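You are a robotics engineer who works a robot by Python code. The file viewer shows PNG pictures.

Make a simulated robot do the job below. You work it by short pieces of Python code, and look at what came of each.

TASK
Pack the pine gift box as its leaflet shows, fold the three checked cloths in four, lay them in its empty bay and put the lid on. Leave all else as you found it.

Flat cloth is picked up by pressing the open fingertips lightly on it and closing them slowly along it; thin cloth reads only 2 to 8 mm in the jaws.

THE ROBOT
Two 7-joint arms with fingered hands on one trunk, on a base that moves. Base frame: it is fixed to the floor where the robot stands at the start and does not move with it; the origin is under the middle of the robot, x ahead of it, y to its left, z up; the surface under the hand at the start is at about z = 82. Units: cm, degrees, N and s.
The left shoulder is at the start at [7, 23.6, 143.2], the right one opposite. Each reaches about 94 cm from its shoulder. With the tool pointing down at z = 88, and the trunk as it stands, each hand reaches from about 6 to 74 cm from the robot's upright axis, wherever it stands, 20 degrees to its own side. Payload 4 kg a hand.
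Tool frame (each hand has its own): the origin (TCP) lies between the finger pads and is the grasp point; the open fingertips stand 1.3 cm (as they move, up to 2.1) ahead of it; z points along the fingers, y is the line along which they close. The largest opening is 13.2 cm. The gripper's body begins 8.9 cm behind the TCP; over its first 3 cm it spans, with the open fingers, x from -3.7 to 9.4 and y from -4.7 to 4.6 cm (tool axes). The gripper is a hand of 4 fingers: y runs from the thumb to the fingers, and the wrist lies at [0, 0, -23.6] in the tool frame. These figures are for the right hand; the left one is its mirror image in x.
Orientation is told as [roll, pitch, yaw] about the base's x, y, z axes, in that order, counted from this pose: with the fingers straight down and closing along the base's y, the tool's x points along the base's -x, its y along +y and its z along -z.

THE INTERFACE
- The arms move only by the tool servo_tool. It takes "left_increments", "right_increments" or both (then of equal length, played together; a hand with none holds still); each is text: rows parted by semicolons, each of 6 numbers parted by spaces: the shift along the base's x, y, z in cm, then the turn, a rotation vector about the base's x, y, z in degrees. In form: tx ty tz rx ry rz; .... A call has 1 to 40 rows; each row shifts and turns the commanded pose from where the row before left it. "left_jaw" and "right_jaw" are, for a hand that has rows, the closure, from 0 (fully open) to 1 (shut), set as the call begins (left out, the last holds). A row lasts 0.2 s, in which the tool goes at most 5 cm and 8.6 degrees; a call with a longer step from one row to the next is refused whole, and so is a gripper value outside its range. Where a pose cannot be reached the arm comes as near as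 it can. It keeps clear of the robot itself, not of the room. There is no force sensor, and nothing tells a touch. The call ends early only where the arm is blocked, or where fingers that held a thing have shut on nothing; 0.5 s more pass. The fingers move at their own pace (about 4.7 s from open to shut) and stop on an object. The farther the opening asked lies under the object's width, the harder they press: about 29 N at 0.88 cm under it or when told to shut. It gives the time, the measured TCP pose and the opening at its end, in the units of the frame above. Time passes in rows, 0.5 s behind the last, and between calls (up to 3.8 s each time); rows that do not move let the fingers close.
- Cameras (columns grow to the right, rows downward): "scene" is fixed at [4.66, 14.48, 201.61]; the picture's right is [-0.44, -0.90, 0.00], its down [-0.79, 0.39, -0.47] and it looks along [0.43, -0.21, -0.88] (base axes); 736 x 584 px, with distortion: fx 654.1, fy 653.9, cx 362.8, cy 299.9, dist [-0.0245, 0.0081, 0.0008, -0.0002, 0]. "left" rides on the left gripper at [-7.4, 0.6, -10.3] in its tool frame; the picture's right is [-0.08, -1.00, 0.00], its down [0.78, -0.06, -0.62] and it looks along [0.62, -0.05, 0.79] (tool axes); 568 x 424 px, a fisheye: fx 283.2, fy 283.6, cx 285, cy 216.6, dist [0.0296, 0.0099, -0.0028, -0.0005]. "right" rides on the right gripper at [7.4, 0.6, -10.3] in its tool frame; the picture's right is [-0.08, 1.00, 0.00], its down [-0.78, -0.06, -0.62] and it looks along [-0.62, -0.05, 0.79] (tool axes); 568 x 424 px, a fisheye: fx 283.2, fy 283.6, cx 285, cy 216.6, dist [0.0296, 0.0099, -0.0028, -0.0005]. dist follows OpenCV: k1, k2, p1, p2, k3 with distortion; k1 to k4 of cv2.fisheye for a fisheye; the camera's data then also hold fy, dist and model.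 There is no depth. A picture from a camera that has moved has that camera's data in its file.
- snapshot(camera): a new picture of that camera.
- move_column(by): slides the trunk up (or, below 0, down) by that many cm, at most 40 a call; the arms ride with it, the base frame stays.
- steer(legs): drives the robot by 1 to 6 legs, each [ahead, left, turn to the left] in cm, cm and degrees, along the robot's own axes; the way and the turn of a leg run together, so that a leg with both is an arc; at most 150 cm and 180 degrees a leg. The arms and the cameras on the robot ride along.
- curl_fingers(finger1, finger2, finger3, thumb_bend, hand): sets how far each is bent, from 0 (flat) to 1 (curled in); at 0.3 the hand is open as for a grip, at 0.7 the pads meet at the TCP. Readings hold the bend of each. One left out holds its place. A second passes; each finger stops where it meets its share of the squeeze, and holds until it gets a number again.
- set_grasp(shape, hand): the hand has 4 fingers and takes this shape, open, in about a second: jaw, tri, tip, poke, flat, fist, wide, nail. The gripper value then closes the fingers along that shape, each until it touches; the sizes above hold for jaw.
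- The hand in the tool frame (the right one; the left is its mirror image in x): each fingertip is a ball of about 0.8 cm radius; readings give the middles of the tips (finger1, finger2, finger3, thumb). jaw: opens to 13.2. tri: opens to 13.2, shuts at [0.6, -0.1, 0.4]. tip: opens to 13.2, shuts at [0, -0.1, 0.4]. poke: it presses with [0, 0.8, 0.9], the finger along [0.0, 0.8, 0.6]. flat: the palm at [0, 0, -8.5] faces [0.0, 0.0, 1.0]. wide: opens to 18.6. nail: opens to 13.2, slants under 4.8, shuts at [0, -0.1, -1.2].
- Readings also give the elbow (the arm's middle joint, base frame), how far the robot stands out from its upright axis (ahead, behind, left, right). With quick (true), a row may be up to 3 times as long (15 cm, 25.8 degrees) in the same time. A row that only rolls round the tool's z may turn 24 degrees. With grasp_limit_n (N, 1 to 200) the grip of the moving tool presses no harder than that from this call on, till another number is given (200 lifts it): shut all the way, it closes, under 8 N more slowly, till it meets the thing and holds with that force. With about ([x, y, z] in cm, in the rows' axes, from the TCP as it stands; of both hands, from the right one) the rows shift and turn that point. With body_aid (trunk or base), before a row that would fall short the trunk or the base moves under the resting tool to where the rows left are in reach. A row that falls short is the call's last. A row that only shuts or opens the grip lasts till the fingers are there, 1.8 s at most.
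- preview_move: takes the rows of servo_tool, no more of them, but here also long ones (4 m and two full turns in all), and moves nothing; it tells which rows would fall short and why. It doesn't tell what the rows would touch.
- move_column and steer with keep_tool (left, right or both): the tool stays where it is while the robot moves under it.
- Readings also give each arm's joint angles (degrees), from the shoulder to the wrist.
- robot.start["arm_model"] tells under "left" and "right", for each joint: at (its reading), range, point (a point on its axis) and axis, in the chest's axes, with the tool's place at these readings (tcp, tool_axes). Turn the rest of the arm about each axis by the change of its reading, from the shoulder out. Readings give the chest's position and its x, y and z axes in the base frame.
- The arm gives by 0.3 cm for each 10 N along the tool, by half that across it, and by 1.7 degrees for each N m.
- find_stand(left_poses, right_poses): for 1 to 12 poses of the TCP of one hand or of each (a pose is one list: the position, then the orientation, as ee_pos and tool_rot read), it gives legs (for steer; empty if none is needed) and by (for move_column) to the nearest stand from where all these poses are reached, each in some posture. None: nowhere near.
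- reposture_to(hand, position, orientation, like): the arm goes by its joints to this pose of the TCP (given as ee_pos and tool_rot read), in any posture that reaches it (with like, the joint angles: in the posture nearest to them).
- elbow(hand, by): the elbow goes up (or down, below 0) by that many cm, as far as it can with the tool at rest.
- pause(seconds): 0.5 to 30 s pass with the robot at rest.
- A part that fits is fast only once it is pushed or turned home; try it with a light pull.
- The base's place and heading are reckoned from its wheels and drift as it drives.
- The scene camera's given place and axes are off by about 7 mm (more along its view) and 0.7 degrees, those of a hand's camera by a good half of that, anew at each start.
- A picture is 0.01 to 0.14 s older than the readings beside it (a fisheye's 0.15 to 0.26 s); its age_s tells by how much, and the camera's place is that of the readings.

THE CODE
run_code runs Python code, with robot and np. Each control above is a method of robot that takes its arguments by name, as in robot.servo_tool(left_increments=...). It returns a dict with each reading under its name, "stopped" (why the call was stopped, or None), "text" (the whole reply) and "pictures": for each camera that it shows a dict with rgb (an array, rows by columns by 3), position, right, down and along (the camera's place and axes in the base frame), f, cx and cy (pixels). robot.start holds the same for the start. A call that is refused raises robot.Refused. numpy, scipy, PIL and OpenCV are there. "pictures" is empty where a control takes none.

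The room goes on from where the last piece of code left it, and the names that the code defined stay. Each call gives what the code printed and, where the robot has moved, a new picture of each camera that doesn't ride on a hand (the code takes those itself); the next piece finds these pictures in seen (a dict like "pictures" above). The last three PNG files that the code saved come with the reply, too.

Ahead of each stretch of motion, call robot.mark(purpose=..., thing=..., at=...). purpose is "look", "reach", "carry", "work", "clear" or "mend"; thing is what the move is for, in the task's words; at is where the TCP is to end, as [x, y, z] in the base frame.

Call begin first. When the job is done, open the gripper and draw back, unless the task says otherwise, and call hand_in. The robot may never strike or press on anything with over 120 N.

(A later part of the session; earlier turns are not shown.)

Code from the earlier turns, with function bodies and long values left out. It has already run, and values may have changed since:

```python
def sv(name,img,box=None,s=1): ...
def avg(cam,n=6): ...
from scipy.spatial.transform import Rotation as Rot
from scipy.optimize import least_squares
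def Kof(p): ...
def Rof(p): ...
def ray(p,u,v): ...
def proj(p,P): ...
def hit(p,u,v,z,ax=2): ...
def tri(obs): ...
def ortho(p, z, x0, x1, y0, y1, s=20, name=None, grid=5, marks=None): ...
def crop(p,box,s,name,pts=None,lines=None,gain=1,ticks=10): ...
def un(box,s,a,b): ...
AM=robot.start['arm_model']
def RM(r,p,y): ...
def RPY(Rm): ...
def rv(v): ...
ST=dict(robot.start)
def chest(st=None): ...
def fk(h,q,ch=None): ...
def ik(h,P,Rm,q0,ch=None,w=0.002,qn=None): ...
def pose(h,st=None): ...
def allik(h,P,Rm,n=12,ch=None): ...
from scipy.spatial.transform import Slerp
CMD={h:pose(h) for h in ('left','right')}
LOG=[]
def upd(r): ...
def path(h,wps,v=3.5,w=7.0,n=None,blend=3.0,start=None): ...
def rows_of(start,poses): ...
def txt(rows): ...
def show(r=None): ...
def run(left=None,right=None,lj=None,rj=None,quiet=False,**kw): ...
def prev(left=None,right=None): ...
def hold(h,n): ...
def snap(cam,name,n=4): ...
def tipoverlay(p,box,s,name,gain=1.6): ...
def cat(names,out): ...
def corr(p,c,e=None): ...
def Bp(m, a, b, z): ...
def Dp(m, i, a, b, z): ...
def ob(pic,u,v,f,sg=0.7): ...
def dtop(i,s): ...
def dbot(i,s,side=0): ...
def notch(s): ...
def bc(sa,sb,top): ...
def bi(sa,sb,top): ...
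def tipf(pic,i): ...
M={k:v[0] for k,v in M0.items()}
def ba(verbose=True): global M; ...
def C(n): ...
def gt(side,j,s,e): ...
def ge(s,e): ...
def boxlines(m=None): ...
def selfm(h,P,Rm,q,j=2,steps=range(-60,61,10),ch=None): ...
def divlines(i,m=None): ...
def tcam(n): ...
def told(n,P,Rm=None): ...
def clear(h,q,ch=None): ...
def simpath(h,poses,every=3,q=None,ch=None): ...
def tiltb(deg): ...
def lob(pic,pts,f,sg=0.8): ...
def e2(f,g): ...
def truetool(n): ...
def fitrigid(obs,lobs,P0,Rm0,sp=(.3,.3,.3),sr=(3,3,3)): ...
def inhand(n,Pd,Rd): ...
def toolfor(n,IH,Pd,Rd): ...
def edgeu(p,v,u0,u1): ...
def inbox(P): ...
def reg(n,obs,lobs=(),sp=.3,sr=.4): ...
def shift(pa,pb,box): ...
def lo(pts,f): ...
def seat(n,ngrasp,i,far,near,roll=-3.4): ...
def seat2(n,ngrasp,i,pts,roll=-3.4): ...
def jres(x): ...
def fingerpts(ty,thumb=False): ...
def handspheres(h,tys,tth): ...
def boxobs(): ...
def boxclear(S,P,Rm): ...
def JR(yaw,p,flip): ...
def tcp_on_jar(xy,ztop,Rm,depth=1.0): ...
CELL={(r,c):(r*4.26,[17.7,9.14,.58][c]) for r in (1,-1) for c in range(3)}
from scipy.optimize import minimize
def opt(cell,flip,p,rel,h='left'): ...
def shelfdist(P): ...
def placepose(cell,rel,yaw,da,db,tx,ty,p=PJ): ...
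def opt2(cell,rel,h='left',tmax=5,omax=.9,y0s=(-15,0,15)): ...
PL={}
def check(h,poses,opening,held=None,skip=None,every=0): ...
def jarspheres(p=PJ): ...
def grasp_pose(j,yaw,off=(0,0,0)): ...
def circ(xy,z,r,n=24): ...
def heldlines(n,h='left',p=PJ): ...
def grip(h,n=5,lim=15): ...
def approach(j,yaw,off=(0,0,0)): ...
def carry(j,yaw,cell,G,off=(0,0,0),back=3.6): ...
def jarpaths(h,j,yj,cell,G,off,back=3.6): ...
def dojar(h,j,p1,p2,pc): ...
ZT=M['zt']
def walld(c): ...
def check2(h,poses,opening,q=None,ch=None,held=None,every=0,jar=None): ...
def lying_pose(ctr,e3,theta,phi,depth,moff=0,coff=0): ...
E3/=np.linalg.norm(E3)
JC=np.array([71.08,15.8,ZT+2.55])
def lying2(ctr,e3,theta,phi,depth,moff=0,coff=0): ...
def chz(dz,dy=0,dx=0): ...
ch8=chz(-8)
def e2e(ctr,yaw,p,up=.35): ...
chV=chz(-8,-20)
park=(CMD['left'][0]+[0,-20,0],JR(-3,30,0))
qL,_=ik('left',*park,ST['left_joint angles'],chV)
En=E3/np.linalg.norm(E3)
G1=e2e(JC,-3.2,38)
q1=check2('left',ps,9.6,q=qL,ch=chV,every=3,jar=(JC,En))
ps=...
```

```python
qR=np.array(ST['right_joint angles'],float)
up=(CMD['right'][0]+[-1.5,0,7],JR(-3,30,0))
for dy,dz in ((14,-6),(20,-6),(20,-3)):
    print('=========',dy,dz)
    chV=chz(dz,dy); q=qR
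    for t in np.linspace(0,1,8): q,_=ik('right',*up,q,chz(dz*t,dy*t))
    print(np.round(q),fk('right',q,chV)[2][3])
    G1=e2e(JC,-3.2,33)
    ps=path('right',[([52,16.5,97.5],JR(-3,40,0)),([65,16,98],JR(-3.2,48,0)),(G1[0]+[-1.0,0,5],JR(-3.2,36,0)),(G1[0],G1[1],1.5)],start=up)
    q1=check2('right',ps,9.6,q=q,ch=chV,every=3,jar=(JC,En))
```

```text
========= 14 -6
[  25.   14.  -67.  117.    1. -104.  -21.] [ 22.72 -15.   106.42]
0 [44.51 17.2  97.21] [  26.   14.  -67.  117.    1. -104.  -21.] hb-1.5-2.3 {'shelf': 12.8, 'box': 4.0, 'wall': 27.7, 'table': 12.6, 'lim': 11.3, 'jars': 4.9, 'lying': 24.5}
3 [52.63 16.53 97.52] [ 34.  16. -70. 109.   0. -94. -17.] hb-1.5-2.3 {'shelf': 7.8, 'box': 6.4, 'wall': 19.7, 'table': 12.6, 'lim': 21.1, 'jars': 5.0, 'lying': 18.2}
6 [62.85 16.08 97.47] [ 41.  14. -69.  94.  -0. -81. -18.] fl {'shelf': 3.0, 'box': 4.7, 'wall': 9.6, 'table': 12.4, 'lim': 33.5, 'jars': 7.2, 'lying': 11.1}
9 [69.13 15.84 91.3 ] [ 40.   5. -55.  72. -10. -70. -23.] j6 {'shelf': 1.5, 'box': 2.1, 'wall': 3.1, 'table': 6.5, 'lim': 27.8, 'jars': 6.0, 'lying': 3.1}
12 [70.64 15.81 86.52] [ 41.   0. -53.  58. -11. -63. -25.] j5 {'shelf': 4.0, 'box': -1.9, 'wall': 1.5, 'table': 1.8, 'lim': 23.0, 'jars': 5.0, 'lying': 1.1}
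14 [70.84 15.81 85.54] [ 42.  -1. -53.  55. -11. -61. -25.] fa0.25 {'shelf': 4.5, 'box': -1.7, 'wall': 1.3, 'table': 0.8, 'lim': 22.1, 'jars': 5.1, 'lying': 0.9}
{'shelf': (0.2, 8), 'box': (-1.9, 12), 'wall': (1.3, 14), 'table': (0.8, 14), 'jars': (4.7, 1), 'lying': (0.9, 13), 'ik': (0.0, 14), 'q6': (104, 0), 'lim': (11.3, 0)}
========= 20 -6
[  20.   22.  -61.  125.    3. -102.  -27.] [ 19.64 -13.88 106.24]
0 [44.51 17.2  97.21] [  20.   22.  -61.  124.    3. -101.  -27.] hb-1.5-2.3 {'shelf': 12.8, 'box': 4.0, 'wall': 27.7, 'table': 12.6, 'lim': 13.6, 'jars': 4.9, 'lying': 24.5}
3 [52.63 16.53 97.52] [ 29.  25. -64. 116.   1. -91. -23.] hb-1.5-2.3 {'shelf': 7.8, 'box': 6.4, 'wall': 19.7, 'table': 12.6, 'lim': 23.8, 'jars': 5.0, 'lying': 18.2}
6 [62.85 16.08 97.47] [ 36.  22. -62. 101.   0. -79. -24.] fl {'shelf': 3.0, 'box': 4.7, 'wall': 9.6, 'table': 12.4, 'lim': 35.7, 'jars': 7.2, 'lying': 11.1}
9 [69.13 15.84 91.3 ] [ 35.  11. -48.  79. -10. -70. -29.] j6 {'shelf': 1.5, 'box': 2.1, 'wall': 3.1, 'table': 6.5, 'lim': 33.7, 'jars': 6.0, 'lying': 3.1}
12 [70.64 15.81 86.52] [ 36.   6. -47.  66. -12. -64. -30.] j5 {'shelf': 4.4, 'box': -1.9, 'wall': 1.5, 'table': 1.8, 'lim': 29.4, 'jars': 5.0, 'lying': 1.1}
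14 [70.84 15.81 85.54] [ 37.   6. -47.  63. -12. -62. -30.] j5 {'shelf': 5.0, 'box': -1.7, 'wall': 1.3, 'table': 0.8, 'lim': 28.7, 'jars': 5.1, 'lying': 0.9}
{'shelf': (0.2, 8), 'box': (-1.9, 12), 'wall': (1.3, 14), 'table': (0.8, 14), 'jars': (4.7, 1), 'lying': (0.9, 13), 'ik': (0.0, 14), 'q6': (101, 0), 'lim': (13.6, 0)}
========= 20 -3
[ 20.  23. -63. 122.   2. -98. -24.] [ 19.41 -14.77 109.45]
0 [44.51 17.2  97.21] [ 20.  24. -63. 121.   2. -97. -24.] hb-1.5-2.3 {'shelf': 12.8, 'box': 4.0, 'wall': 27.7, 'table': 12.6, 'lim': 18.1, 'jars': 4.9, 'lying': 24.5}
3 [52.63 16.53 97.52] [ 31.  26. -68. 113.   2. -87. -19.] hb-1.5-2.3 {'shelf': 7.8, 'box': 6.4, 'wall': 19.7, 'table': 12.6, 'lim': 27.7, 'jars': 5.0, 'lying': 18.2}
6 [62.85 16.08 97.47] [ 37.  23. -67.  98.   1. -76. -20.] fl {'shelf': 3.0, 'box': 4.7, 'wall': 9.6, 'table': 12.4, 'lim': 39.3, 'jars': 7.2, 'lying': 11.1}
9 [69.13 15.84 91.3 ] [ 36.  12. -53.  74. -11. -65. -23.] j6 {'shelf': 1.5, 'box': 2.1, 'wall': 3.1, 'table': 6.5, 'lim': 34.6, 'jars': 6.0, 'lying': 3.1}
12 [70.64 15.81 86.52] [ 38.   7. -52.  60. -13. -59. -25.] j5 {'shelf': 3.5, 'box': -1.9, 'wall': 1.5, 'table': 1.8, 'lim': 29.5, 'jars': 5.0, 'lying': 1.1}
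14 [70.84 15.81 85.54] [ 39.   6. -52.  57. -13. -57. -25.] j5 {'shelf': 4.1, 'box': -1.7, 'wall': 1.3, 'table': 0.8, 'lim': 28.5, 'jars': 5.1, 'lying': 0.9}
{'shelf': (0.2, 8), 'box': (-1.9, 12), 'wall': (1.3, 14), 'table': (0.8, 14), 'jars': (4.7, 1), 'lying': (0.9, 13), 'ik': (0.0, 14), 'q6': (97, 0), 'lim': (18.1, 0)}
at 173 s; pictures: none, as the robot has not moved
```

```python
def LR(az,p,yaw):
    """wrist lies toward azimuth az (180 = toward the robot), leaning p, twisted by yaw"""
    a=np.radians(az); return rv(np.array([-np.sin(a),np.cos(a),0])*p)@RM(0,0,yaw)
def unLR(Rm):
    b=-Rm[:,2]; az=np.degrees(np.arctan2(b[1],b[0]))%360; p=np.degrees(np.arccos(b[2])); a=np.radians(az)
    return np.round([az,p,RPY(rv(np.array([-np.sin(a),np.cos(a),0])*-p)@Rm)[2]],1)
print(unLR(JR(-3,38,0)))
for dz,dy in ((-8,0),(-14,0),(-8,10)):
  chV=chz(dz,dy); print('==========',dz,dy)
  park=(CMD['left'][0],JR(-3,25,0)); q=np.array(ST['left_joint angles'],float)
  for t in np.linspace(0,1,8): q,_=ik('left',*CMD['left'],q,chz(dz*t,dy*t))
  G1=e2e(JC,-3.2,38)
  ps=path('left',[([50,27,98],JR(-3,42,0)),([63,16.5,96],JR(-3.2,46,0)),(G1[0]+[-2.0,0,4],JR(-3.2,40,0)),(G1[0],G1[1],1.5)])
  q1=check2('left',ps,9.6,q=q,ch=chV,jar=(JC,En)); print(np.round(q1))
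  for (lx,ly,yaw,th) in ((68,13,3,34),(67.5,8,5,34),(67.5,3,8,34)):
    L=np.array([lx,ly,ZT+2.55]); e=rv([0,0,yaw])@np.array([0,1.,0]); G2=e2e(L,yaw,36)
    B=lying_pose(L,e,th,12,1.6,moff=.1); print('---',L,yaw,unLR(B[1]))
    ps=path('left',[(G1[0]+[-1,0,1.0],None),(G2[0]+[0,0,1.0],G2[1]),G2],start=G1); q2=check2('left',ps,7.1,q=q1,ch=chV)
    ps=path('left',[(G2[0]+[-1.5,0,4.6],LR(178,44,0)),(L+e*2+[-.5,0,6.2],LR(135,48,-42)),(B[0]-B[1]@[0,0,2.5]+[0,0,2],B[1]),B],start=G2); q3=check2('left',ps,7.8,q=q2,ch=chV,jar=(L,e)); print(np.round(q3),fk('left',q3,chV)[2][3])
```

```text
[177.  38.  -3.]
========== -8 0
{'shelf': (2.7, 7), 'box': (2.5, 9), 'wall': (1.4, 17), 'table': (0.7, 17), 'jars': (3.8, 8), 'lying': (0.9, 16), 'ik': (0.6, 0), 'q6': (115, 0), 'lim': (0.0, 0)}
[ 18. -12.  -0.  78.  16. -57.  70.]
--- [68.   13.   84.81] 3 [101.   56.8 -93.4]
{'shelf': (6.6, 2), 'box': (0.5, 4), 'wall': (1.8, 0), 'table': (0.7, 4), 'jars': (6.6, 0), 'ik': (0.0, 4), 'q6': (59, 4), 'lim': (11.5, 0)}
{'shelf': (4.6, 7), 'box': (0.6, 0), 'wall': (1.3, 17), 'table': (0.7, 18), 'jars': (3.8, 13), 'lying': (0.3, 0), 'ik': (0.0, 18), 'q6': (81, 13), 'lim': (0.0, 6)}
[ 50.   6.  60.  13. -43. -77.  -3.] [ 34.1   29.85 114.22]
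--- [67.5   8.   84.81] 5 [103.   56.8 -91.4]
{'shelf': (6.2, 3), 'box': (0.3, 6), 'wall': (1.7, 0), 'table': (0.7, 6), 'jars': (6.6, 0), 'ik': (0.0, 6), 'q6': (58, 3), 'lim': (9.0, 6)}
{'shelf': (4.7, 7), 'box': (0.5, 0), 'wall': (1.7, 17), 'table': (0.7, 18), 'jars': (4.0, 15), 'lying': (0.3, 0), 'ik': (0.0, 18), 'q6': (72, 11), 'lim': (0.0, 7)}
[ 47.   3.  49.  17. -59. -66.  19.] [ 33.48  27.65 112.9 ]
--- [67.5   3.   84.81] 8 [106.   56.8 -88.4]
{'shelf': (6.1, 3), 'box': (0.5, 7), 'wall': (1.7, 0), 'table': (0.7, 7), 'jars': (6.7, 0), 'ik': (0.0, 7), 'q6': (58, 2), 'lim': (4.6, 7)}
{'shelf': (4.6, 7), 'box': (0.6, 0), 'wall': (1.6, 17), 'table': (0.7, 17), 'jars': (6.4, 14), 'lying': (0.3, 0), 'ik': (0.0, 17), 'q6': (67, 10), 'lim': (0.0, 7)}
[ 42.  -3.  38.  28. -65. -57.  32.] [ 31.94  23.92 110.82]
========== -14 0
{'shelf': (2.7, 7), 'box': (2.5, 9), 'wall': (1.4, 17), 'table': (0.7, 17), 'jars': (3.8, 8), 'lying': (0.9, 16), 'ik': (4.4, 0), 'q6': (115, 2), 'lim': (0.0, 0)}
[ 20.   0. -11.  86.   3. -68.  95.]
--- [68.   13.   84.81] 3 [101.   56.8 -93.4]
{'shelf': (6.6, 2), 'box': (0.5, 4), 'wall': (1.8, 0), 'table': (0.7, 4), 'jars': (6.6, 0), 'ik': (0.0, 4), 'q6': (74, 4), 'lim': (23.5, 0)}
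{'shelf': (4.6, 7), 'box': (-0.2, 18), 'wall': (1.3, 17), 'table': (0.7, 18), 'jars': (3.8, 13), 'lying': (0.3, 0), 'ik': (0.2, 10), 'q6': (109, 13), 'lim': (0.0, 7)}
[ 51.  -2.  71.  31. -63. -93.  17.] [ 34.51  25.2  107.86]
--- [67.5   8.   84.81] 5 [103.   56.8 -91.4]
{'shelf': (6.2, 3), 'box': (0.3, 6), 'wall': (1.7, 0), 'table': (0.7, 6), 'jars': (6.6, 0), 'ik': (0.0, 6), 'q6': (75, 6), 'lim': (23.4, 0)}
{'shelf': (4.7, 7), 'box': (-0.5, 18), 'wall': (1.7, 17), 'table': (0.7, 18), 'jars': (4.0, 15), 'lying': (0.3, 0), 'ik': (0.8, 11), 'q6': (106, 14), 'lim': (0.0, 8)}
[ 48. -10.  70.  40. -69. -91.  25.] [ 33.55  20.4  106.81]
--- [67.5   3.   84.81] 8 [106.   56.8 -88.4]
{'shelf': (6.1, 3), 'box': (0.5, 7), 'wall': (1.7, 0), 'table': (0.7, 7), 'jars': (6.7, 0), 'ik': (0.0, 7), 'q6': (77, 7), 'lim': (23.5, 0)}
{'shelf': (4.6, 7), 'box': (0.6, 0), 'wall': (1.6, 17), 'table': (0.7, 17), 'jars': (6.4, 14), 'lying': (0.3, 0), 'ik': (0.0, 17), 'q6': (76, 1), 'lim': (0.0, 12)}
[ 41.   5.  10.  41. -79. -35.  66.] [ 31.85  26.97 104.97]
========== -8 10
{'shelf': (2.7, 7), 'box': (2.5, 9), 'wall': (1.4, 17), 'table': (0.7, 17), 'jars': (3.8, 8), 'lying': (0.9, 16), 'ik': (0.0, 17), 'q6': (114, 0), 'lim': (0.5, 0)}
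[ 28.   5. -36.  72.   0. -60. 124.]
--- [68.   13.   84.81] 3 [101.   56.8 -93.4]
{'shelf': (6.6, 2), 'box': (0.5, 4), 'wall': (1.8, 0), 'table': (0.7, 4), 'jars': (6.6, 0), 'ik': (0.0, 4), 'q6': (67, 4), 'lim': (27.1, 4)}
{'shelf': (1.6, 16), 'box': (0.6, 0), 'wall': (1.3, 17), 'table': (0.7, 18), 'jars': (3.8, 13), 'lying': (0.3, 0), 'ik': (0.0, 18), 'q6': (67, 1), 'lim': (15.1, 18)}
[ 60.  10. -76.  17. -52.  41.  89.] [ 37.37  36.75 118.45]
--- [67.5   8.   84.81] 5 [103.   56.8 -91.4]
{'shelf': (6.2, 3), 'box': (0.3, 6), 'wall': (1.7, 0), 'table': (0.7, 6), 'jars': (6.6, 0), 'ik': (0.0, 6), 'q6': (68, 6), 'lim': (22.1, 6)}
{'shelf': (3.4, 18), 'box': (0.5, 0), 'wall': (1.7, 17), 'table': (0.7, 18), 'jars': (4.0, 15), 'lying': (0.3, 0), 'ik': (0.0, 18), 'q6': (68, 1), 'lim': (18.4, 18)}
[ 55.   8. -49.  20. -59.  17.  77.] [ 36.36  35.9  116.6 ]
--- [67.5   3.   84.81] 8 [106.   56.8 -88.4]
{'shelf': (6.1, 3), 'box': (0.5, 7), 'wall': (1.7, 0), 'table': (0.7, 7), 'jars': (6.7, 0), 'ik': (0.0, 7), 'q6': (68, 7), 'lim': (14.5, 7)}
{'shelf': (4.7, 6), 'box': (0.6, 0), 'wall': (1.6, 17), 'table': (0.7, 17), 'jars': (6.4, 14), 'lying': (0.3, 0), 'ik': (0.0, 17), 'q6': (68, 1), 'lim': (15.6, 0)}
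[ 48.   7. -44.  33. -54.   7.  83.] [ 34.35  35.66 113.69]
at 173 s; pictures: none, as the robot has not moved
```

```python
def swivel(h,q,dzel,ch=None):
    """self motion until the elbow has risen by dzel"""
    P,Rm,pts,_=fk(h,q,ch); z0=pts[3][2]; rg=np.array(AM[h]['range']); sgn=1 if h=='left' else -1
    for t in np.linspace(0,1,8)[1:]:
        def f(x):
            p,r,pt,_=fk(h,x,ch); return np.r_[p-P,Rot.from_matrix(r@Rm.T).as_rotvec()*30,pt[3][2]-z0-dzel*t,.002*(x-q)]
        q0=q.copy(); 
        if dzel>0: q0[2]-=3; q0[1]+=3
        q=least_squares(f,np.clip(q0,rg[:,0]+.1,rg[:,1]-.1),bounds=(rg[:,0],rg[:,1]),max_nfev=40).x
    return q
W0=(np.array([46,30,106.]),JR(-3,40,0))
q0=check2('left',path('left',[W0]),9.6); print(np.round(q0),fk('left',q0)[2][3])
chV=chz(-8); W1=(W0[0]-[0,0,8],W0[1])
def seqL(q,lx,ly,yaw,th,every=0):
    global G1,G2,B,L,e
    G1=e2e(JC,-3.2,38)
    ps=path('left',[([53,22,97.8],JR(-3,44,0)),([63,16.3,96.3],JR(-3.2,46,0)),(G1[0]+[-2.0,0,4],JR(-3.2,40,0)),(G1[0],G1[1],1.5)],start=W1)
    q1=check2('left',ps,9.6,q=q,ch=chV,jar=(JC,En),every=every); print(np.round(q1),fk('left',q1,chV)[2][3])
    L=np.array([lx,ly,ZT+2.55]); e=rv([0,0,yaw])@np.array([0,1.,0]); G2=e2e(L,yaw,34)
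    B=lying_pose(L,e,th,12,1.6,moff=.1); print('---',L,yaw,unLR(B[1]))
    ps=path('left',[(G1[0]+[-1,0,1.0],None),(G2[0]+[0,0,1.0],G2[1]),G2],start=G1); q2=check2('left',ps,7.1,q=q1,ch=chV)
    ps=path('left',[(G2[0]+[-1.5,0,4.6],LR(178,44,0)),(L+e*2+[-.5,0,6.2],LR(135,48,-42)),(B[0]-B[1]@[0,0,2.5]+[0,0,2],B[1]),B],start=G2); q3=check2('left',ps,7.8,q=q2,ch=chV,jar=(L,e),every=every); print(np.round(q3),fk('left',q3,chV)[2][3]); return q3
for dze in (0,2,4,6):
    q=swivel('left',q0,dze,chV) if dze else q0; print('=====',dze,np.round(q),fk('left',q,chV)[2][3])
    q3=seqL(q,67.6,4,8,32)
```

```text
{'shelf': (6.9, 1), 'box': (7.8, 0), 'wall': (27.2, 6), 'table': (16.0, 0), 'jars': (9.1, 0), 'ik': (0.0, 6), 'q6': (104, 0), 'lim': (0.0, 4)}
[ -6. -23.  16. 137.  45. -87.  15.] [  6.66  10.74 110.6 ]
===== 0 [ -6. -23.  16. 137.  45. -87.  15.] [  6.66  10.74 102.6 ]
{'shelf': (2.6, 4), 'box': (2.6, 14), 'wall': (1.4, 14), 'table': (0.7, 14), 'jars': (4.2, 5), 'lying': (0.9, 13), 'ik': (0.0, 14), 'q6': (86, 0), 'lim': (0.0, 0)}
[ 21. -21.  11.  77.  25. -53.  50.] [ 21.24  11.45 105.66]
--- [67.6   4.   84.81] 8 [105.4  58.8 -88.7]
{'shelf': (5.8, 4), 'box': (0.9, 7), 'wall': (1.7, 0), 'table': (0.8, 7), 'jars': (6.7, 0), 'ik': (0.0, 7), 'q6': (53, 2), 'lim': (0.0, 2)}
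{'shelf': (4.7, 7), 'box': (0.9, 0), 'wall': (1.6, 18), 'table': (0.7, 18), 'jars': (5.5, 15), 'lying': (0.3, 0), 'ik': (0.0, 18), 'q6': (68, 10), 'lim': (0.0, 6)}
[ 44.  -0.  42.  21. -63. -57.  28.] [ 32.67  25.43 111.67]
===== 2 [ -6. -23.  15. 137.  45. -87.  15.] [  6.48  10.71 102.61]
{'shelf': (2.6, 4), 'box': (2.6, 14), 'wall': (1.4, 14), 'table': (0.7, 14), 'jars': (4.2, 5), 'lying': (0.9, 13), 'ik': (0.0, 14), 'q6': (86, 0), 'lim': (0.0, 1)}
[ 21. -21.  11.  77.  25. -53.  50.] [ 21.24  11.45 105.66]
--- [67.6   4.   84.81] 8 [105.4  58.8 -88.7]
{'shelf': (5.8, 4), 'box': (0.9, 7), 'wall': (1.7, 0), 'table': (0.8, 7), 'jars': (6.7, 0), 'ik': (0.0, 7), 'q6': (53, 2), 'lim': (0.0, 2)}
{'shelf': (4.7, 7), 'box': (0.9, 0), 'wall': (1.6, 18), 'table': (0.7, 18), 'jars': (5.5, 15), 'lying': (0.3, 0), 'ik': (0.0, 18), 'q6': (68, 10), 'lim': (0.0, 6)}
[ 44.  -0.  42.  21. -63. -57.  28.] [ 32.67  25.43 111.67]
===== 4 [ -7. -23.  15. 137.  44. -86.  17.] [  6.08  10.69 102.63]
{'shelf': (2.6, 4), 'box': (2.6, 14), 'wall': (1.4, 14), 'table': (0.7, 14), 'jars': (4.2, 5), 'lying': (0.9, 13), 'ik': (0.0, 14), 'q6': (86, 0), 'lim': (0.0, 0)}
[ 21. -21.  11.  77.  25. -53.  50.] [ 21.24  11.45 105.66]
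--- [67.6   4.   84.81] 8 [105.4  58.8 -88.7]
{'shelf': (5.8, 4), 'box': (0.9, 7), 'wall': (1.7, 0), 'table': (0.8, 7), 'jars': (6.7, 0), 'ik': (0.0, 7), 'q6': (53, 2), 'lim': (0.0, 2)}
{'shelf': (4.7, 7), 'box': (0.9, 0), 'wall': (1.6, 18), 'table': (0.7, 18), 'jars': (5.5, 15), 'lying': (0.3, 0), 'ik': (0.0, 18), 'q6': (68, 10), 'lim': (0.0, 6)}
[ 44.  -0.  42.  21. -63. -57.  28.] [ 32.67  25.43 111.67]
===== 6 [ -9. -23.  14. 138.  37. -85.  25.] [  4.72  10.64 102.71]
{'shelf': (2.6, 4), 'box': (2.6, 14), 'wall': (1.4, 14), 'table': (0.7, 14), 'jars': (4.2, 5), 'lying': (0.9, 13), 'ik': (0.0, 14), 'q6': (86, 0), 'lim': (0.0, 0)}
[ 21. -21.  11.  77.  25. -53.  50.] [ 21.24  11.45 105.66]
--- [67.6   4.   84.81] 8 [105.4  58.8 -88.7]
{'shelf': (5.8, 4), 'box': (0.9, 7), 'wall': (1.7, 0), 'table': (0.8, 7), 'jars': (6.7, 0), 'ik': (0.0, 7), 'q6': (53, 2), 'lim': (0.0, 2)}
{'shelf': (4.7, 7), 'box': (0.9, 0), 'wall': (1.6, 18), 'table': (0.7, 18), 'jars': (5.5, 15), 'lying': (0.3, 0), 'ik': (0.0, 18), 'q6': (68, 10), 'lim': (0.0, 6)}
[ 44.  -0.  42.  21. -63. -57.  28.] [ 32.67  25.43 111.67]
at 173 s; pictures: none, as the robot has not moved
```

```python
def seqL(q,lx,ly,yaw,th,az,every=0):
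    global G1,G2,B,L,e,PS1,PS2,PS3
    G1=e2e(JC,-3.2,38)
    PS1=path('left',[([53,23,97.8],LR(az,44,-3)),([63,16.3,96.3],LR((az+177)/2,46,-3)),(G1[0]+[-2.0,0,4],JR(-3.2,40,0)),(G1[0],G1[1],1.5)],start=W1)
    q1=check2('left',PS1,9.6,q=q,ch=chV,jar=(JC,En),every=every); print(np.round(q1),fk('left',q1,chV)[2][3])
    L=np.array([lx,ly,ZT+2.55]); e=rv([0,0,yaw])@np.array([0,1.,0]); G2=e2e(L,yaw,34)
    B=lying_pose(L,e,th,12,1.6,moff=.1); print('---',L,yaw,unLR(B[1]))
    PS2=path('left',[(G1[0]+[-1,0,1.0],None),(G2[0]+[0,0,1.0],G2[1]),G2],start=G1); q2=check2('left',PS2,7.1,q=q1,ch=chV)
    PS3=path('left',[(G2[0]+[-1.5,0,4.6],LR(178,44,0)),(L+e*2+[-.5,0,6.2],LR(135,48,-42)),(B[0]-B[1]@[0,0,2.5]+[0,0,2],B[1]),B],start=G2); q3=check2('left',PS3,7.8,q=q2,ch=chV,jar=(L,e),every=every); print(np.round(q3),fk('left',q3,chV)[2][3]); return q3
for az in (195,205):
    W0=(np.array([46,31,106.]),LR(az+5,40,-3)); W1=(W0[0]-[0,0,8],W0[1])
    q0=check2('left',path('left',[W0]),9.6); print('=====',az,np.round(q0),fk('left',q0)[2][3])
    q3=seqL(q0,67.6,5,8,32,az,every=3)
```

```text
{'shelf': (6.6, 4), 'box': (7.8, 0), 'wall': (27.6, 6), 'table': (16.1, 0), 'jars': (9.0, 0), 'ik': (0.0, 6), 'q6': (103, 0), 'lim': (6.4, 6)}
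===== 195 [-15.  38. -16. 138.  20. -84. 102.] [  2.47  44.14 115.29]
0 [46.33 30.62 97.99] [-14.  39. -17. 137.  20. -84. 104.] cam {'shelf': 7.3, 'box': 6.2, 'wall': 27.3, 'table': 13.0, 'lim': 6.8, 'jars': 5.1, 'lying': 24.2}
3 [51.26 25.11 97.82] [  4.  43. -36. 130.  15. -84. 121.] cam {'shelf': 3.7, 'box': 7.0, 'wall': 22.1, 'table': 13.0, 'lim': 13.6, 'jars': 6.3, 'lying': 19.1}
6 [58.89 19.05 96.92] [ 15.  32. -40. 117.  12. -79. 122.] cam {'shelf': 3.0, 'box': 3.9, 'wall': 14.0, 'table': 12.5, 'lim': 26.9, 'jars': 5.0, 'lying': 12.5}
9 [66.14 16.04 92.62] [ 16.  16. -27.  99.  -2. -68. 119.] j6 {'shelf': 2.5, 'box': 3.5, 'wall': 6.3, 'table': 8.0, 'lim': 39.4, 'jars': 6.2, 'lying': 5.4}
12 [69.92 15.82 87.29] [ 20.  10. -21.  83.  -9. -61. 118.] j6 {'shelf': 5.8, 'box': 2.8, 'wall': 2.3, 'table': 2.4, 'lim': 33.1, 'jars': 6.8, 'lying': 1.2}
15 [70.8  15.82 85.52] [ 21.   9. -21.  78.  -9. -58. 117.] j6 {'shelf': 7.4, 'box': 2.6, 'wall': 1.4, 'table': 0.7, 'lim': 32.4, 'jars': 6.6, 'lying': 0.9}
{'shelf': (2.5, 9), 'box': (2.6, 15), 'wall': (1.4, 15), 'table': (0.7, 15), 'jars': (5.0, 6), 'lying': (0.9, 14), 'ik': (0.0, 15), 'q6': (84, 4), 'lim': (6.8, 0)}
[ 21.   9. -21.  78.  -9. -58. 117.] [ 22.22  28.09 104.08]
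--- [67.6   5.   84.81] 8 [105.4  58.8 -88.7]
{'shelf': (5.8, 3), 'box': (0.8, 6), 'wall': (1.7, 0), 'table': (0.8, 6), 'jars': (6.7, 0), 'ik': (0.0, 6), 'q6': (71, 5), 'lim': (27.1, 6)}
0 [67.23  4.96 85.91] [ 27.   5. -43.  77.  13. -70. 127.] j6 {'shelf': 6.2, 'box': 0.9, 'wall': 5.1, 'table': 1.1, 'lim': 27.8, 'jars': 12.9, 'lying': 0.3}
3 [66.1   5.18 89.8 ] [ 21.  12. -41.  91.   7. -64. 124.] j6 {'shelf': 5.1, 'box': 1.9, 'wall': 5.5, 'table': 4.7, 'lim': 34.7, 'jars': 11.4, 'lying': 1.1}
6 [66.39  6.08 90.62] [ 17.  12. -23.  91. -28. -52. 124.] j6 {'shelf': 4.8, 'box': 3.4, 'wall': 3.8, 'table': 5.4, 'lim': 35.0, 'jars': 11.0, 'lying': 1.7}
9 [66.76  7.06 90.78] [ 23.  16. -17.  82. -51. -35. 121.] j5 {'shelf': 4.7, 'box': 2.8, 'wall': 2.5, 'table': 5.6, 'lim': 32.6, 'jars': 9.5, 'lying': 2.3}
12 [66.73  8.16 89.75] [ 30.  19. -18.  68. -60. -16. 104.] j5 {'shelf': 5.2, 'box': 1.2, 'wall': 2.2, 'table': 4.9, 'lim': 24.1, 'jars': 7.0, 'lying': 2.5}
15 [66.78  8.71 87.91] [ 43.  19. -27.  42. -67.   2.  80.] fa0.25 {'shelf': 4.9, 'box': 0.9, 'wall': 2.4, 'table': 3.6, 'lim': 16.8, 'jars': 4.8, 'lying': 1.9}
18 [67.2   7.31 85.15] [ 54.  13. -45.  19. -64.  19.  72.] fa0.5 {'shelf': 4.0, 'box': 1.1, 'wall': 1.6, 'table': 0.7, 'lim': 17.0, 'jars': 5.6, 'lying': 1.3}
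{'shelf': (4.0, 18), 'box': (0.8, 16), 'wall': (1.6, 18), 'table': (0.7, 18), 'jars': (4.8, 15), 'lying': (0.3, 0), 'ik': (0.0, 18), 'q6': (70, 0), 'lim': (16.8, 15)}
[ 54.  13. -45.  19. -64.  19.  72.] [ 35.78  29.46 116.48]
{'shelf': (5.7, 6), 'box': (7.8, 0), 'wall': (27.4, 6), 'table': (16.1, 0), 'jars': (9.0, 0), 'ik': (0.0, 6), 'q6': (103, 0), 'lim': (7.8, 5)}
===== 205 [ -5.  47. -26. 136.   7. -92. 123.] [  7.4   48.17 118.41]
0 [46.33 30.62 97.99] [ -4.  47. -27. 136.   7. -92. 125.] cam {'shelf': 6.7, 'box': 6.1, 'wall': 27.1, 'table': 12.5, 'lim': 8.2, 'jars': 4.6, 'lying': 23.9}
3 [51.26 25.11 97.82] [ 13.  44. -41. 128.  -1. -93. 138.] cam {'shelf': 3.5, 'box': 6.3, 'wall': 22.2, 'table': 12.4, 'lim': 15.6, 'jars': 5.7, 'lying': 18.7}
6 [58.89 19.05 96.92] [ 23.  36. -47. 116.  -3. -85. 141.] cam {'shelf': 3.1, 'box': 3.4, 'wall': 14.2, 'table': 12.1, 'lim': 28.4, 'jars': 5.4, 'lying': 12.1}
9 [66.14 16.04 92.62] [ 22.  24. -35.  98. -12. -69. 139.] j6 {'shelf': 2.3, 'box': 3.6, 'wall': 6.4, 'table': 8.1, 'lim': 33.4, 'jars': 6.4, 'lying': 5.2}
12 [69.92 15.82 87.29] [ 25.  18. -30.  83. -19. -59. 137.] j6 {'shelf': 5.8, 'box': 2.8, 'wall': 2.3, 'table': 2.4, 'lim': 34.7, 'jars': 6.8, 'lying': 1.2}
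15 [70.8  15.82 85.52] [ 26.  17. -31.  78. -18. -56. 136.] j5 {'shelf': 7.3, 'box': 2.6, 'wall': 1.4, 'table': 0.7, 'lim': 35.6, 'jars': 6.6, 'lying': 0.9}
{'shelf': (2.3, 9), 'box': (2.6, 15), 'wall': (1.4, 15), 'table': (0.7, 15), 'jars': (4.6, 0), 'lying': (0.9, 14), 'ik': (0.0, 15), 'q6': (93, 3), 'lim': (8.2, 0)}
[ 26.  17. -31.  78. -18. -56. 136.] [ 24.15  32.11 106.01]
--- [67.6   5.   84.81] 8 [105.4  58.8 -88.7]
{'shelf': (5.8, 3), 'box': (0.8, 6), 'wall': (1.7, 0), 'table': (0.8, 6), 'jars': (6.7, 0), 'ik': (0.0, 6), 'q6': (71, 6), 'lim': (26.7, 6)}
0 [67.23  4.96 85.91] [ 31.   9. -47.  77.  -1. -71. 145.] j6 {'shelf': 6.2, 'box': 0.9, 'wall': 5.1, 'table': 1.1, 'lim': 26.8, 'jars': 12.9, 'lying': 0.3}
3 [66.1   5.18 89.8 ] [ 27.  18. -48.  91.  -4. -64. 143.] j6 {'shelf': 5.1, 'box': 1.9, 'wall': 5.5, 'table': 4.7, 'lim': 29.4, 'jars': 11.4, 'lying': 1.1}
6 [66.39  6.08 90.62] [ 25.  22. -37.  91. -29. -47. 142.] j6 {'shelf': 4.8, 'box': 3.4, 'wall': 3.8, 'table': 5.4, 'lim': 30.5, 'jars': 11.0, 'lying': 1.7}
9 [66.76  7.06 90.78] [ 30.  27. -35.  83. -44. -26. 134.] j5 {'shelf': 3.2, 'box': 2.8, 'wall': 2.5, 'table': 5.6, 'lim': 37.9, 'jars': 9.5, 'lying': 2.3}
12 [66.73  8.16 89.75] [ 35.  29. -38.  71. -49.  -5. 116.] j5 {'shelf': 3.8, 'box': 1.2, 'wall': 2.2, 'table': 4.9, 'lim': 34.7, 'jars': 7.0, 'lying': 2.5}
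15 [66.78  8.71 87.91] [ 46.  26. -49.  49. -56.  16.  94.] fa0.25 {'shelf': 3.5, 'box': 0.9, 'wall': 2.4, 'table': 3.6, 'lim': 28.3, 'jars': 4.8, 'lying': 1.9}
18 [67.2   7.31 85.15] [ 52.  19. -58.  32. -54.  27.  87.] fa0.25 {'shelf': 4.2, 'box': 1.1, 'wall': 1.6, 'table': 0.7, 'lim': 29.7, 'jars': 5.6, 'lying': 1.3}
{'shelf': (3.1, 10), 'box': (0.8, 16), 'wall': (1.6, 18), 'table': (0.7, 18), 'jars': (4.8, 15), 'lying': (0.3, 0), 'ik': (0.0, 18), 'q6': (71, 0), 'lim': (26.8, 0)}
[ 52.  19. -58.  32. -54.  27.  87.] [ 34.47  32.34 115.66]
at 173 s; pictures: none, as the robot has not moved
```

```python
TH_=32; DP_=1.5
def placeF(cell,rel,yaw,da,db,tx,ty,p=TH_,dep=DP_):
    a,b=CELL[cell]; T=rv([tx,ty,0]); Rm=T@JR(M['byaw']+yaw,p,1)
    base=Bp(M,a+da,b+db,M['ft']+rel+2.55*np.radians(np.hypot(tx,ty))); return base+T@[0,0,7.12-dep]-Rm@[0,0,.45],Rm
def optF(cell,rel,h='left',tmax=5,omax=.9,y0s=(-15,0,15)):
    a,b=CELL[cell]; Sc=handspheres(h,(2.8,3.25,2.8),3.4); So=handspheres(h,(3.5,3.5,3.5),3.65); res=[]
    def f(x):
        P,Rm=placeF(cell,rel,*x); cl=min(boxclear(Sc,P,Rm),boxclear(So,P,Rm)); top=inbox(P+Rm@[0,0,.45])
        pen=sum(max(0,abs(v)-omax) for v in (x[1],x[2],top[0]-a,top[1]-b))+max(0,np.hypot(x[3],x[4])-tmax)
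        return -min(cl,.45)+3*pen+.08*(x[1]**2+x[2]**2)+.002*(x[3]**2+x[4]**2)+.0001*x[0]**2
    for y0 in y0s:
        s=minimize(f,[y0,0,0,0,0],method='Nelder-Mead',options=dict(initial_simplex=np.array([y0,0,-.3,0,0])+np.vstack([np.zeros(5),np.diag([8,.6,-.6,3,3])]),maxfev=500)); res.append((s.fun,s.x))
    x=min(res,key=lambda t:t[0])[1]; P,Rm=placeF(cell,rel,*x); print(cell,h,rel,x,'clear',round(boxclear(Sc,P,Rm),2),round(boxclear(So,P,Rm),2)); return x
XF={rel:optF((1,2),rel) for rel in (.4,.7,1.0)}
print(PL)
def jarS(p,dep,flip):
    Rm=JR(0,p,flip); out=[]
    for z in (-(7.12-dep)+.3,-3.5,-1.5,dep-.3):
        for t in np.linspace(0,2*np.pi,12,endpoint=False): out.append(np.r_[Rm.T@[2.25*np.cos(t),2.25*np.sin(t),z]+[0,0,.45],.3])
    return np.array(out)
JSF=jarS(TH_,DP_,1)
PF=placeF((1,2),.7,*XF[.7]); print(PF[0],unLR(PF[1]))
print('jar axis in tool',B[1].T@e, JR(0,TH_,1).T@[0,0,1])
PS4=path('left',[(B[0]+[0,0,3],None,1.5),([65.5,9,94],LR(120,56,-105)),([61,12,98.5],LR(150,48,-140)),(PF[0]+[0,0,8],LR(177,36,-178)),(PF[0]+[0,0,4.5],PF[1],2),(PF[0],PF[1],1.3)],start=B)
q4=check2('left',PS4,4.6,q=q3,ch=chV,held=JSF,every=2)
```

```text
(1, 2) left 0.4 [-26.04   0.55   0.3    3.67   3.33] clear 0.28 0.23
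(1, 2) left 0.7 [-24.48   0.5    0.38   3.74   3.3 ] clear 0.54 0.45
(1, 2) left 1.0 [-16.01  -0.     0.18   0.85   2.88] clear 0.53 0.45
{(1, 0): (0.8, array([16.11,  0.16, -0.29,  5.67, -3.38])), (-1, 0): (0.9, array([11.19,  0.29, -0.49,  4.23,  5.58])), (1, 1): (0.5, array([16.22,  0.15, -0.33, -1.96,  2.17])), (-1, 1): (0.6, array([ 0.36,  0.33, -0.33,  2.21,  2.  ])), (1, 2): (0.5, array([17.54,  0.18, -0.21, -1.59,  2.34])), (-1, 2): (0.75, array([ 0.48,  0.27, -0.42,  1.39,  2.66]))}
[54.28 17.26 89.95] [155.6  27.4 151.7]
jar axis in tool [ 0.53 -0.   -0.85] [ 0.53 -0.   -0.85]
0 [67.2   7.31 85.38] [ 52.  19. -58.  33. -55.  26.  87.] fa0.25 {'shelf': 4.1, 'box': 1.1, 'wall': 2.5, 'table': 0.8, 'lim': 29.5, 'jars': 5.6, 'held': 0.7}
2 [67.14  7.37 87.27] [ 50.  23. -54.  42. -55.  21.  89.] fa0.25 {'shelf': 3.1, 'box': 1.3, 'wall': 2.6, 'table': 2.8, 'lim': 29.0, 'jars': 5.8, 'held': 2.5}
4 [66.59  7.92 90.26] [ 45.  30. -50.  61. -51.  11.  91.] fa0.25 {'shelf': 2.6, 'box': 1.2, 'wall': 3.1, 'table': 5.7, 'lim': 32.6, 'jars': 6.3, 'held': 4.4}
6 [65.68  8.79 93.12] [ 41.  36. -49.  78. -46.   2.  88.] j5 {'shelf': 0.5, 'box': 1.1, 'wall': 4.2, 'table': 7.9, 'lim': 38.5, 'jars': 7.4, 'held': 5.3}
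8 [64.6  9.6 94.9] [ 40.  41. -50.  89. -43.  -7.  83.] j5 {'shelf': 0.1, 'box': 1.9, 'wall': 5.6, 'table': 9.3, 'lim': 41.3, 'jars': 8.6, 'held': 5.3}
10 [63.42 10.38 96.08] [ 41.  44. -52.  97. -41. -17.  78.] j6 {'shelf': 0.7, 'box': 2.7, 'wall': 7.0, 'table': 10.3, 'lim': 42.6, 'jars': 9.4, 'held': 4.5}
12 [62.25 11.17 97.25] [ 41.  47. -55. 105. -40. -27.  70.] j6 {'shelf': 1.7, 'box': 3.4, 'wall': 8.4, 'table': 11.4, 'lim': 39.4, 'jars': 8.9, 'held': 3.6}
14 [60.97 12.06 98.21] [ 42.  49. -58. 111. -39. -36.  63.] fl {'shelf': 2.7, 'box': 4.0, 'wall': 10.0, 'table': 12.5, 'lim': 33.3, 'jars': 8.6, 'held': 2.9}
16 [59.27 13.35 98.36] [ 46.  50. -60. 114. -45. -41.  59.] hb1.52.3 {'shelf': 3.1, 'box': 4.2, 'wall': 11.9, 'table': 13.0, 'lim': 29.7, 'jars': 8.4, 'held': 1.4}
18 [57.42 14.8  98.21] [ 49.  49. -63. 117. -56. -46.  57.] hb1.52.3 {'shelf': 3.2, 'box': 4.7, 'wall': 14.0, 'table': 13.4, 'lim': 27.2, 'jars': 7.8, 'held': 0.7}
20 [55.57 16.25 98.06] [ 53.  48. -66. 119. -68. -51.  58.] hb1.52.3 {'shelf': 4.2, 'box': 5.5, 'wall': 16.2, 'table': 13.9, 'lim': 16.2, 'jars': 7.0, 'held': 0.9}
22 [54.41 17.16 97.38] [ 55.  48. -68. 120. -72. -51.  50.] hb1.52.3 {'shelf': 5.6, 'box': 5.6, 'wall': 17.8, 'table': 12.8, 'lim': 12.4, 'jars': 6.4, 'held': 0.6}
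24 [54.28 17.26 95.92] [ 54.  50. -68. 117. -66. -43.  32.] fl {'shelf': 5.9, 'box': 4.2, 'wall': 18.6, 'table': 11.2, 'lim': 17.8, 'jars': 5.0, 'held': 0.6}
26 [54.28 17.26 94.15] [ 54.  51. -69. 113. -63. -37.  18.] fl {'shelf': 5.6, 'box': 2.5, 'wall': 18.6, 'table': 9.5, 'lim': 20.7, 'jars': 3.4, 'held': 0.8}
28 [54.28 17.26 91.79] [ 53.  50. -70. 111. -59. -37.  12.] j5 {'shelf': 5.7, 'box': 0.9, 'wall': 18.5, 'table': 7.2, 'lim': 24.8, 'jars': 1.9, 'held': 0.7}
30 [54.28 17.26 90.16] [ 51.  50. -71. 109. -56. -37.  10.] j5 {'shelf': 5.8, 'box': 0.7, 'wall': 18.5, 'table': 5.5, 'lim': 28.1, 'jars': 1.2, 'held': 0.5}
31 [54.28 17.26 89.95] [ 51.  50. -71. 109. -55. -37.   9.] j5 {'shelf': 5.8, 'box': 0.5, 'wall': 18.5, 'table': 5.3, 'lim': 28.5, 'jars': 1.1, 'held': 0.5}
{'shelf': (-0.0, 7), 'box': (0.5, 31), 'wall': (2.5, 0), 'table': (0.8, 0), 'jars': (1.1, 31), 'held': (0.4, 23), 'ik': (0.0, 31), 'q6': (52, 21), 'lim': (12.4, 21)}
at 173 s; pictures: none, as the robot has not moved
```

```python
az=195
W0=(np.array([46,31,106.]),LR(az+5,40,-3)); W1=(W0[0]-[0,0,9],W0[1]); chV=chz(-9)
q0=check2('left',path('left',[W0]),9.6)
q3=seqL(q0,67.6,5,8,32,az)
def ps4(B,PF): return path('left',[(B[0]+[0,0,3],None,1.5),([65.5,8.5,93.5],LR(125,62,-100)),([60.5,11.5,97.5],LR(148,58,-130)),(PF[0]+[1,-1,9],LR(162,42,-180)),(PF[0]+[0,0,6],PF[1],2),(PF[0],PF[1],1.3)],start=B)
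PS4=ps4(B,PF)
q4=check2('left',PS4,4.6,q=q3,ch=chV,held=JSF,every=3)
# right hand's way out
PR=path('right',[(CMD['right'][0]+[0,0,3.5],None,1.5),([44,14,99],JR(-3,27,0)),([42,-20,106],JR(-3,25,0))])
check2('right',PR,5.5,every=3)
```

```text
{'shelf': (6.6, 4), 'box': (7.8, 0), 'wall': (27.6, 6), 'table': (16.1, 0), 'jars': (9.0, 0), 'ik': (0.0, 6), 'q6': (103, 0), 'lim': (6.4, 6)}
{'shelf': (2.4, 9), 'box': (2.6, 15), 'wall': (1.4, 15), 'table': (0.7, 15), 'jars': (4.2, 0), 'lying': (0.9, 14), 'ik': (0.0, 15), 'q6': (85, 4), 'lim': (6.8, 0)}
[ 21.   8. -19.  80.  -8. -60. 116.] [ 22.08  27.64 102.95]
--- [67.6   5.   84.81] 8 [105.4  58.8 -88.7]
{'shelf': (5.8, 3), 'box': (0.8, 6), 'wall': (1.7, 0), 'table': (0.8, 6), 'jars': (6.7, 0), 'ik': (0.0, 6), 'q6': (72, 6), 'lim': (27.1, 6)}
{'shelf': (4.7, 7), 'box': (0.8, 16), 'wall': (1.6, 18), 'table': (0.7, 18), 'jars': (4.8, 15), 'lying': (0.3, 0), 'ik': (0.0, 18), 'q6': (72, 0), 'lim': (14.2, 15)}
[ 51.  13. -33.  21. -68.   9.  67.] [ 35.24  29.98 114.84]
0 [67.2   7.31 85.39] [ 51.  14. -31.  23. -68.   7.  68.] fa0.5 {'shelf': 5.4, 'box': 1.1, 'wall': 2.5, 'table': 0.8, 'lim': 15.9, 'jars': 5.6, 'held': 0.7}
3 [66.92  7.51 88.77] [ 40.  19. -24.  49. -67.  -2.  77.] fa0.25 {'shelf': 5.3, 'box': 1.4, 'wall': 2.8, 'table': 4.4, 'lim': 16.7, 'jars': 5.8, 'held': 3.9}
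6 [65.64  8.39 92.75] [ 25.  24. -19.  79. -56. -11.  74.] j5 {'shelf': 5.1, 'box': 0.4, 'wall': 4.6, 'table': 7.5, 'lim': 28.1, 'jars': 6.2, 'held': 4.9}
9 [63.57  9.66 95.05] [ 19.  29. -21.  96. -47. -21.  64.] j6 {'shelf': 5.1, 'box': 1.1, 'wall': 7.0, 'table': 9.1, 'lim': 36.7, 'jars': 7.6, 'held': 4.5}
12 [61.3  11.03 96.85] [ 14.  34. -24. 109. -37. -32.  49.] fl {'shelf': 6.5, 'box': 2.2, 'wall': 9.7, 'table': 10.7, 'lim': 35.1, 'jars': 8.1, 'held': 3.6}
15 [59.28 12.61 97.84] [ 15.  40. -27. 115. -38. -39.  38.] hb1.52.3 {'shelf': 5.1, 'box': 3.2, 'wall': 12.0, 'table': 12.0, 'lim': 28.6, 'jars': 7.3, 'held': 1.8}
18 [57.4  14.33 98.36] [ 21.  44. -31. 119. -50. -45.  34.] hb1.52.3 {'shelf': 4.3, 'box': 4.4, 'wall': 14.3, 'table': 13.2, 'lim': 24.9, 'jars': 7.7, 'held': 1.0}
21 [55.6  15.97 98.71] [ 28.  46. -35. 122. -63. -50.  30.] hb1.52.3 {'shelf': 4.7, 'box': 5.8, 'wall': 16.6, 'table': 14.4, 'lim': 21.3, 'jars': 7.7, 'held': 1.6}
24 [54.69 16.85 97.19] [ 35.  45. -39. 118. -76. -45.  23.] hb1.5-2.3 {'shelf': 5.1, 'box': 5.0, 'wall': 18.3, 'table': 12.6, 'lim': 7.9, 'jars': 6.4, 'held': 0.3}
27 [54.28 17.26 94.45] [ 38.  43. -43. 112. -80. -42.  13.] fl {'shelf': 5.2, 'box': 2.7, 'wall': 18.5, 'table': 9.8, 'lim': 4.2, 'jars': 3.5, 'held': 0.8}
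30 [54.28 17.26 90.81] [ 34.  43. -44. 109. -71. -44.   5.] j5 {'shelf': 5.5, 'box': 0.8, 'wall': 18.5, 'table': 6.2, 'lim': 12.8, 'jars': 1.4, 'held': 0.6}
32 [54.28 17.26 89.95] [ 33.  43. -44. 109. -69. -44.   3.] j5 {'shelf': 5.6, 'box': 0.5, 'wall': 18.5, 'table': 5.3, 'lim': 14.9, 'jars': 1.1, 'held': 0.5}
{'shelf': (4.3, 18), 'box': (0.4, 6), 'wall': (2.5, 0), 'table': (0.8, 0), 'jars': (1.1, 32), 'held': (0.3, 24), 'ik': (0.0, 32), 'q6': (50, 22), 'lim': (3.3, 26)}
0 [45.44 17.26 90.41] [ 27.  -7. -73.  78.   1. -85. -15.] fl {'shelf': 14.6, 'box': 0.2, 'wall': 26.7, 'table': 6.0, 'lim': 16.5, 'jars': 0.2}
3 [45.16 16.62 94.14] [ 27.  -5. -72.  85.   0. -91. -15.] hb-1.5-2.3 {'shelf': 12.7, 'box': 2.0, 'wall': 26.9, 'table': 9.7, 'lim': 17.6, 'jars': 2.1}
6 [43.83 10.55 99.6 ] [  26.    3.  -69.  103.   -0. -101.  -18.] hb-1.5-2.3 {'shelf': 11.3, 'box': 6.4, 'wall': 27.9, 'table': 15.1, 'lim': 13.9, 'jars': 7.4}
9 [ 43.23   0.87 101.7 ] [  19.   15.  -60.  119.    0. -104.  -26.] hb-1.5-2.3 {'shelf': 10.7, 'box': 8.5, 'wall': 27.9, 'table': 17.2, 'lim': 11.3, 'jars': 14.0}
12 [ 42.65  -8.88 103.71] [   7.   23.  -45.  131.    5. -103.  -43.] hb-1.5-2.3 {'shelf': 10.4, 'box': 10.4, 'wall': 27.8, 'table': 19.2, 'lim': 11.7, 'jars': 22.9}
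15 [ 42.12 -17.94 105.58] [  -6.   23.  -26.  139.   15. -102.  -68.] hb-1.5-2.3 {'shelf': 10.3, 'box': 15.2, 'wall': 27.8, 'table': 21.1, 'lim': 4.8, 'jars': 31.6}
17 [ 42. -20. 106.] [  -8.   22.  -22.  140.   18. -103.  -75.] hb-1.5-2.3 {'shelf': 10.2, 'box': 16.8, 'wall': 27.8, 'table': 21.5, 'lim': 3.7, 'jars': 33.6}
{'shelf': (10.2, 16), 'box': (0.2, 0), 'wall': (26.7, 0), 'table': (6.0, 0), 'jars': (0.2, 0), 'ik': (0.0, 17), 'q6': (104, 11), 'lim': (3.7, 17)}
at 173 s; pictures: none, as the robot has not moved
```

```python
robot.mark(purpose='clear',thing='yellow jar',at=[45,-20,104])
PR=path('right',[(CMD['right'][0]+[0,0,3.5],None,1.5),([44.5,14,99],JR(-3,27,0)),([45,-20,104],JR(-3,25,0))])
PLf=hold('left',7)+path('left',[W0],n=len(PR)-7)
r=run(left=PLf,right=PR,lj=0.27)
```

```text
left [ 45.92  31.11 105.76] [17.9, -36.6, -8.9] open 9.61 err [-0.08  0.11 -0.24] 0.4 q [-16.1, 38.3, -15.9, 138.0, 20.4, -82.8, 102.5] elb [2.09, 44.4, 115.52]
right [ 44.93 -19.97 103.98] [0.0, -25.2, -2.8] open 5.48 err [-0.07  0.03 -0.02] 0.3 q [-7.8, 16.6, -18.1, 134.5, 14.2, -98.8, -77.2] elb [5.4, -32.51, 109.41]
t 177.9 base [0.29, -0.01, 0.2] chest [0.18, 0.06, 143.04] stopped None
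at 178 s; pictures: scene
```

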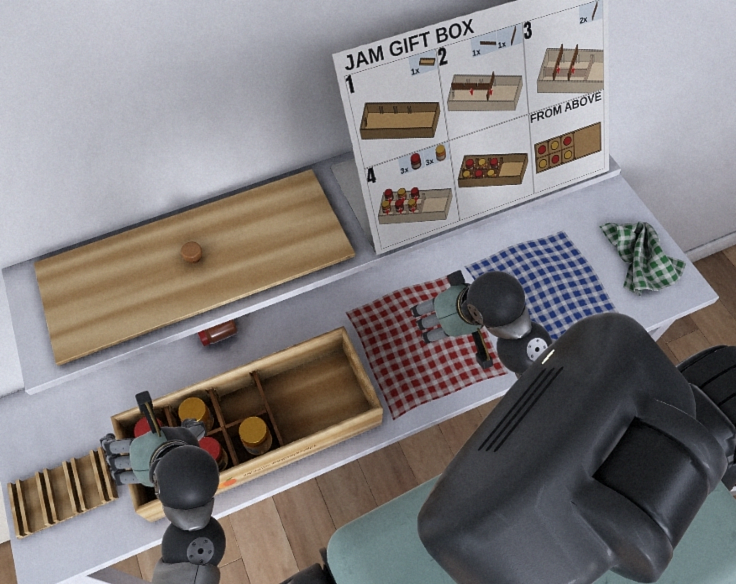

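```python
robot.mark(purpose='mend',thing='fallen red jar',at=list(np.round(G1[0],1)))
r=upd(robot.move_column(by=-9)); LOG.append(r['text'])
def resync(hs=('left','right'),d=None):
    for h in hs: CMD[h]=pose(h) if d is None else (CMD[h][0]+d,CMD[h][1])
resync(d=np.array([0,0,-9.])); show()
PSa=path('left',[([53,23,97.6],LR(az,44,-3)),([63,16.3,96.3],LR((az+177)/2,46,-3)),(G1[0]+[-3.0,0,5.5],JR(-3.2,42,0))])
check2('left',PSa,9.6,jar=(JC,En))
```

```text
left [45.9  31.13 96.87] [17.8, -36.6, -8.9] open 9.61 err [-0.1   0.13 -0.13] 0.4 q [-16.4, 37.5, -15.0, 138.1, 19.4, -82.9, 102.4] elb [1.89, 44.0, 106.3]
right [ 44.87 -19.98  95.06] [0.0, -25.2, -2.8] open 5.48 err [-0.13  0.02  0.06] 0.3 q [-7.6, 17.0, -18.6, 134.7, 15.1, -99.1, -77.5] elb [5.6, -32.77, 100.4]
t 179.5 base [0.29, -0.01, 0.2] chest [0.17, 0.05, 133.99] stopped None
{'shelf': (2.5, 9), 'box': (3.3, 7), 'wall': (4.5, 11), 'table': (6.1, 11), 'jars': (4.2, 0), 'lying': (3.4, 11), 'ik': (0.0, 11), 'q6': (85, 3), 'lim': (6.9, 0)}
at 180 s; pictures: scene
```

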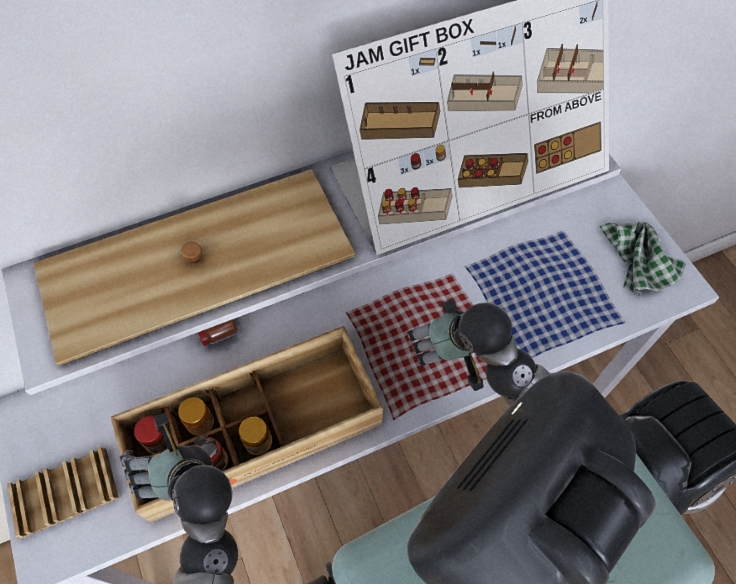

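```python
snap('scene','s_cloth0'); snap('right','r_cloth0')
r=run(left=PSa)
snap('left','l_fj'); pc=C('l_fj')
def jarlines(c,e):
    e=e/np.linalg.norm(e); ex=np.cross(e,[0,0,1.]); ez=np.cross(ex,e); out=[]
    for s,rr in ((-3.56,2.55),(2.31,2.45),(3.56,2.45)):
        pts=[c+e*s+rr*(np.cos(t)*ex+np.sin(t)*ez) for t in np.linspace(0,2*np.pi,25)]; out+=list(zip(pts[:-1],pts[1:]))
    return out
crop(pc,(0,0,568,424),2,'a.png',lines=jarlines(JC,En),ticks=50,gain=1.3)
```

```text
left [67.69 15.88 90.8 ] [0.0, -42.2, -3.1] open 9.61 err [-0.11  0.06 -0.22] 0.2 q [14.8, 11.2, -19.5, 95.9, -6.0, -65.5, 115.5] elb [18.6, 29.3, 101.81]
right [ 44.97 -19.97  94.99] [0.0, -25.2, -2.8] open 5.48 err [-0.03  0.03 -0.01] 0.3 q [-7.7, 17.1, -18.7, 134.5, 15.1, -98.8, -77.4] elb [5.51, -32.79, 100.5]
t 182.3 base [0.29, -0.01, 0.2] chest [0.29, -0.03, 134.09] stopped None
at 182 s; pictures: scene, a.png
```

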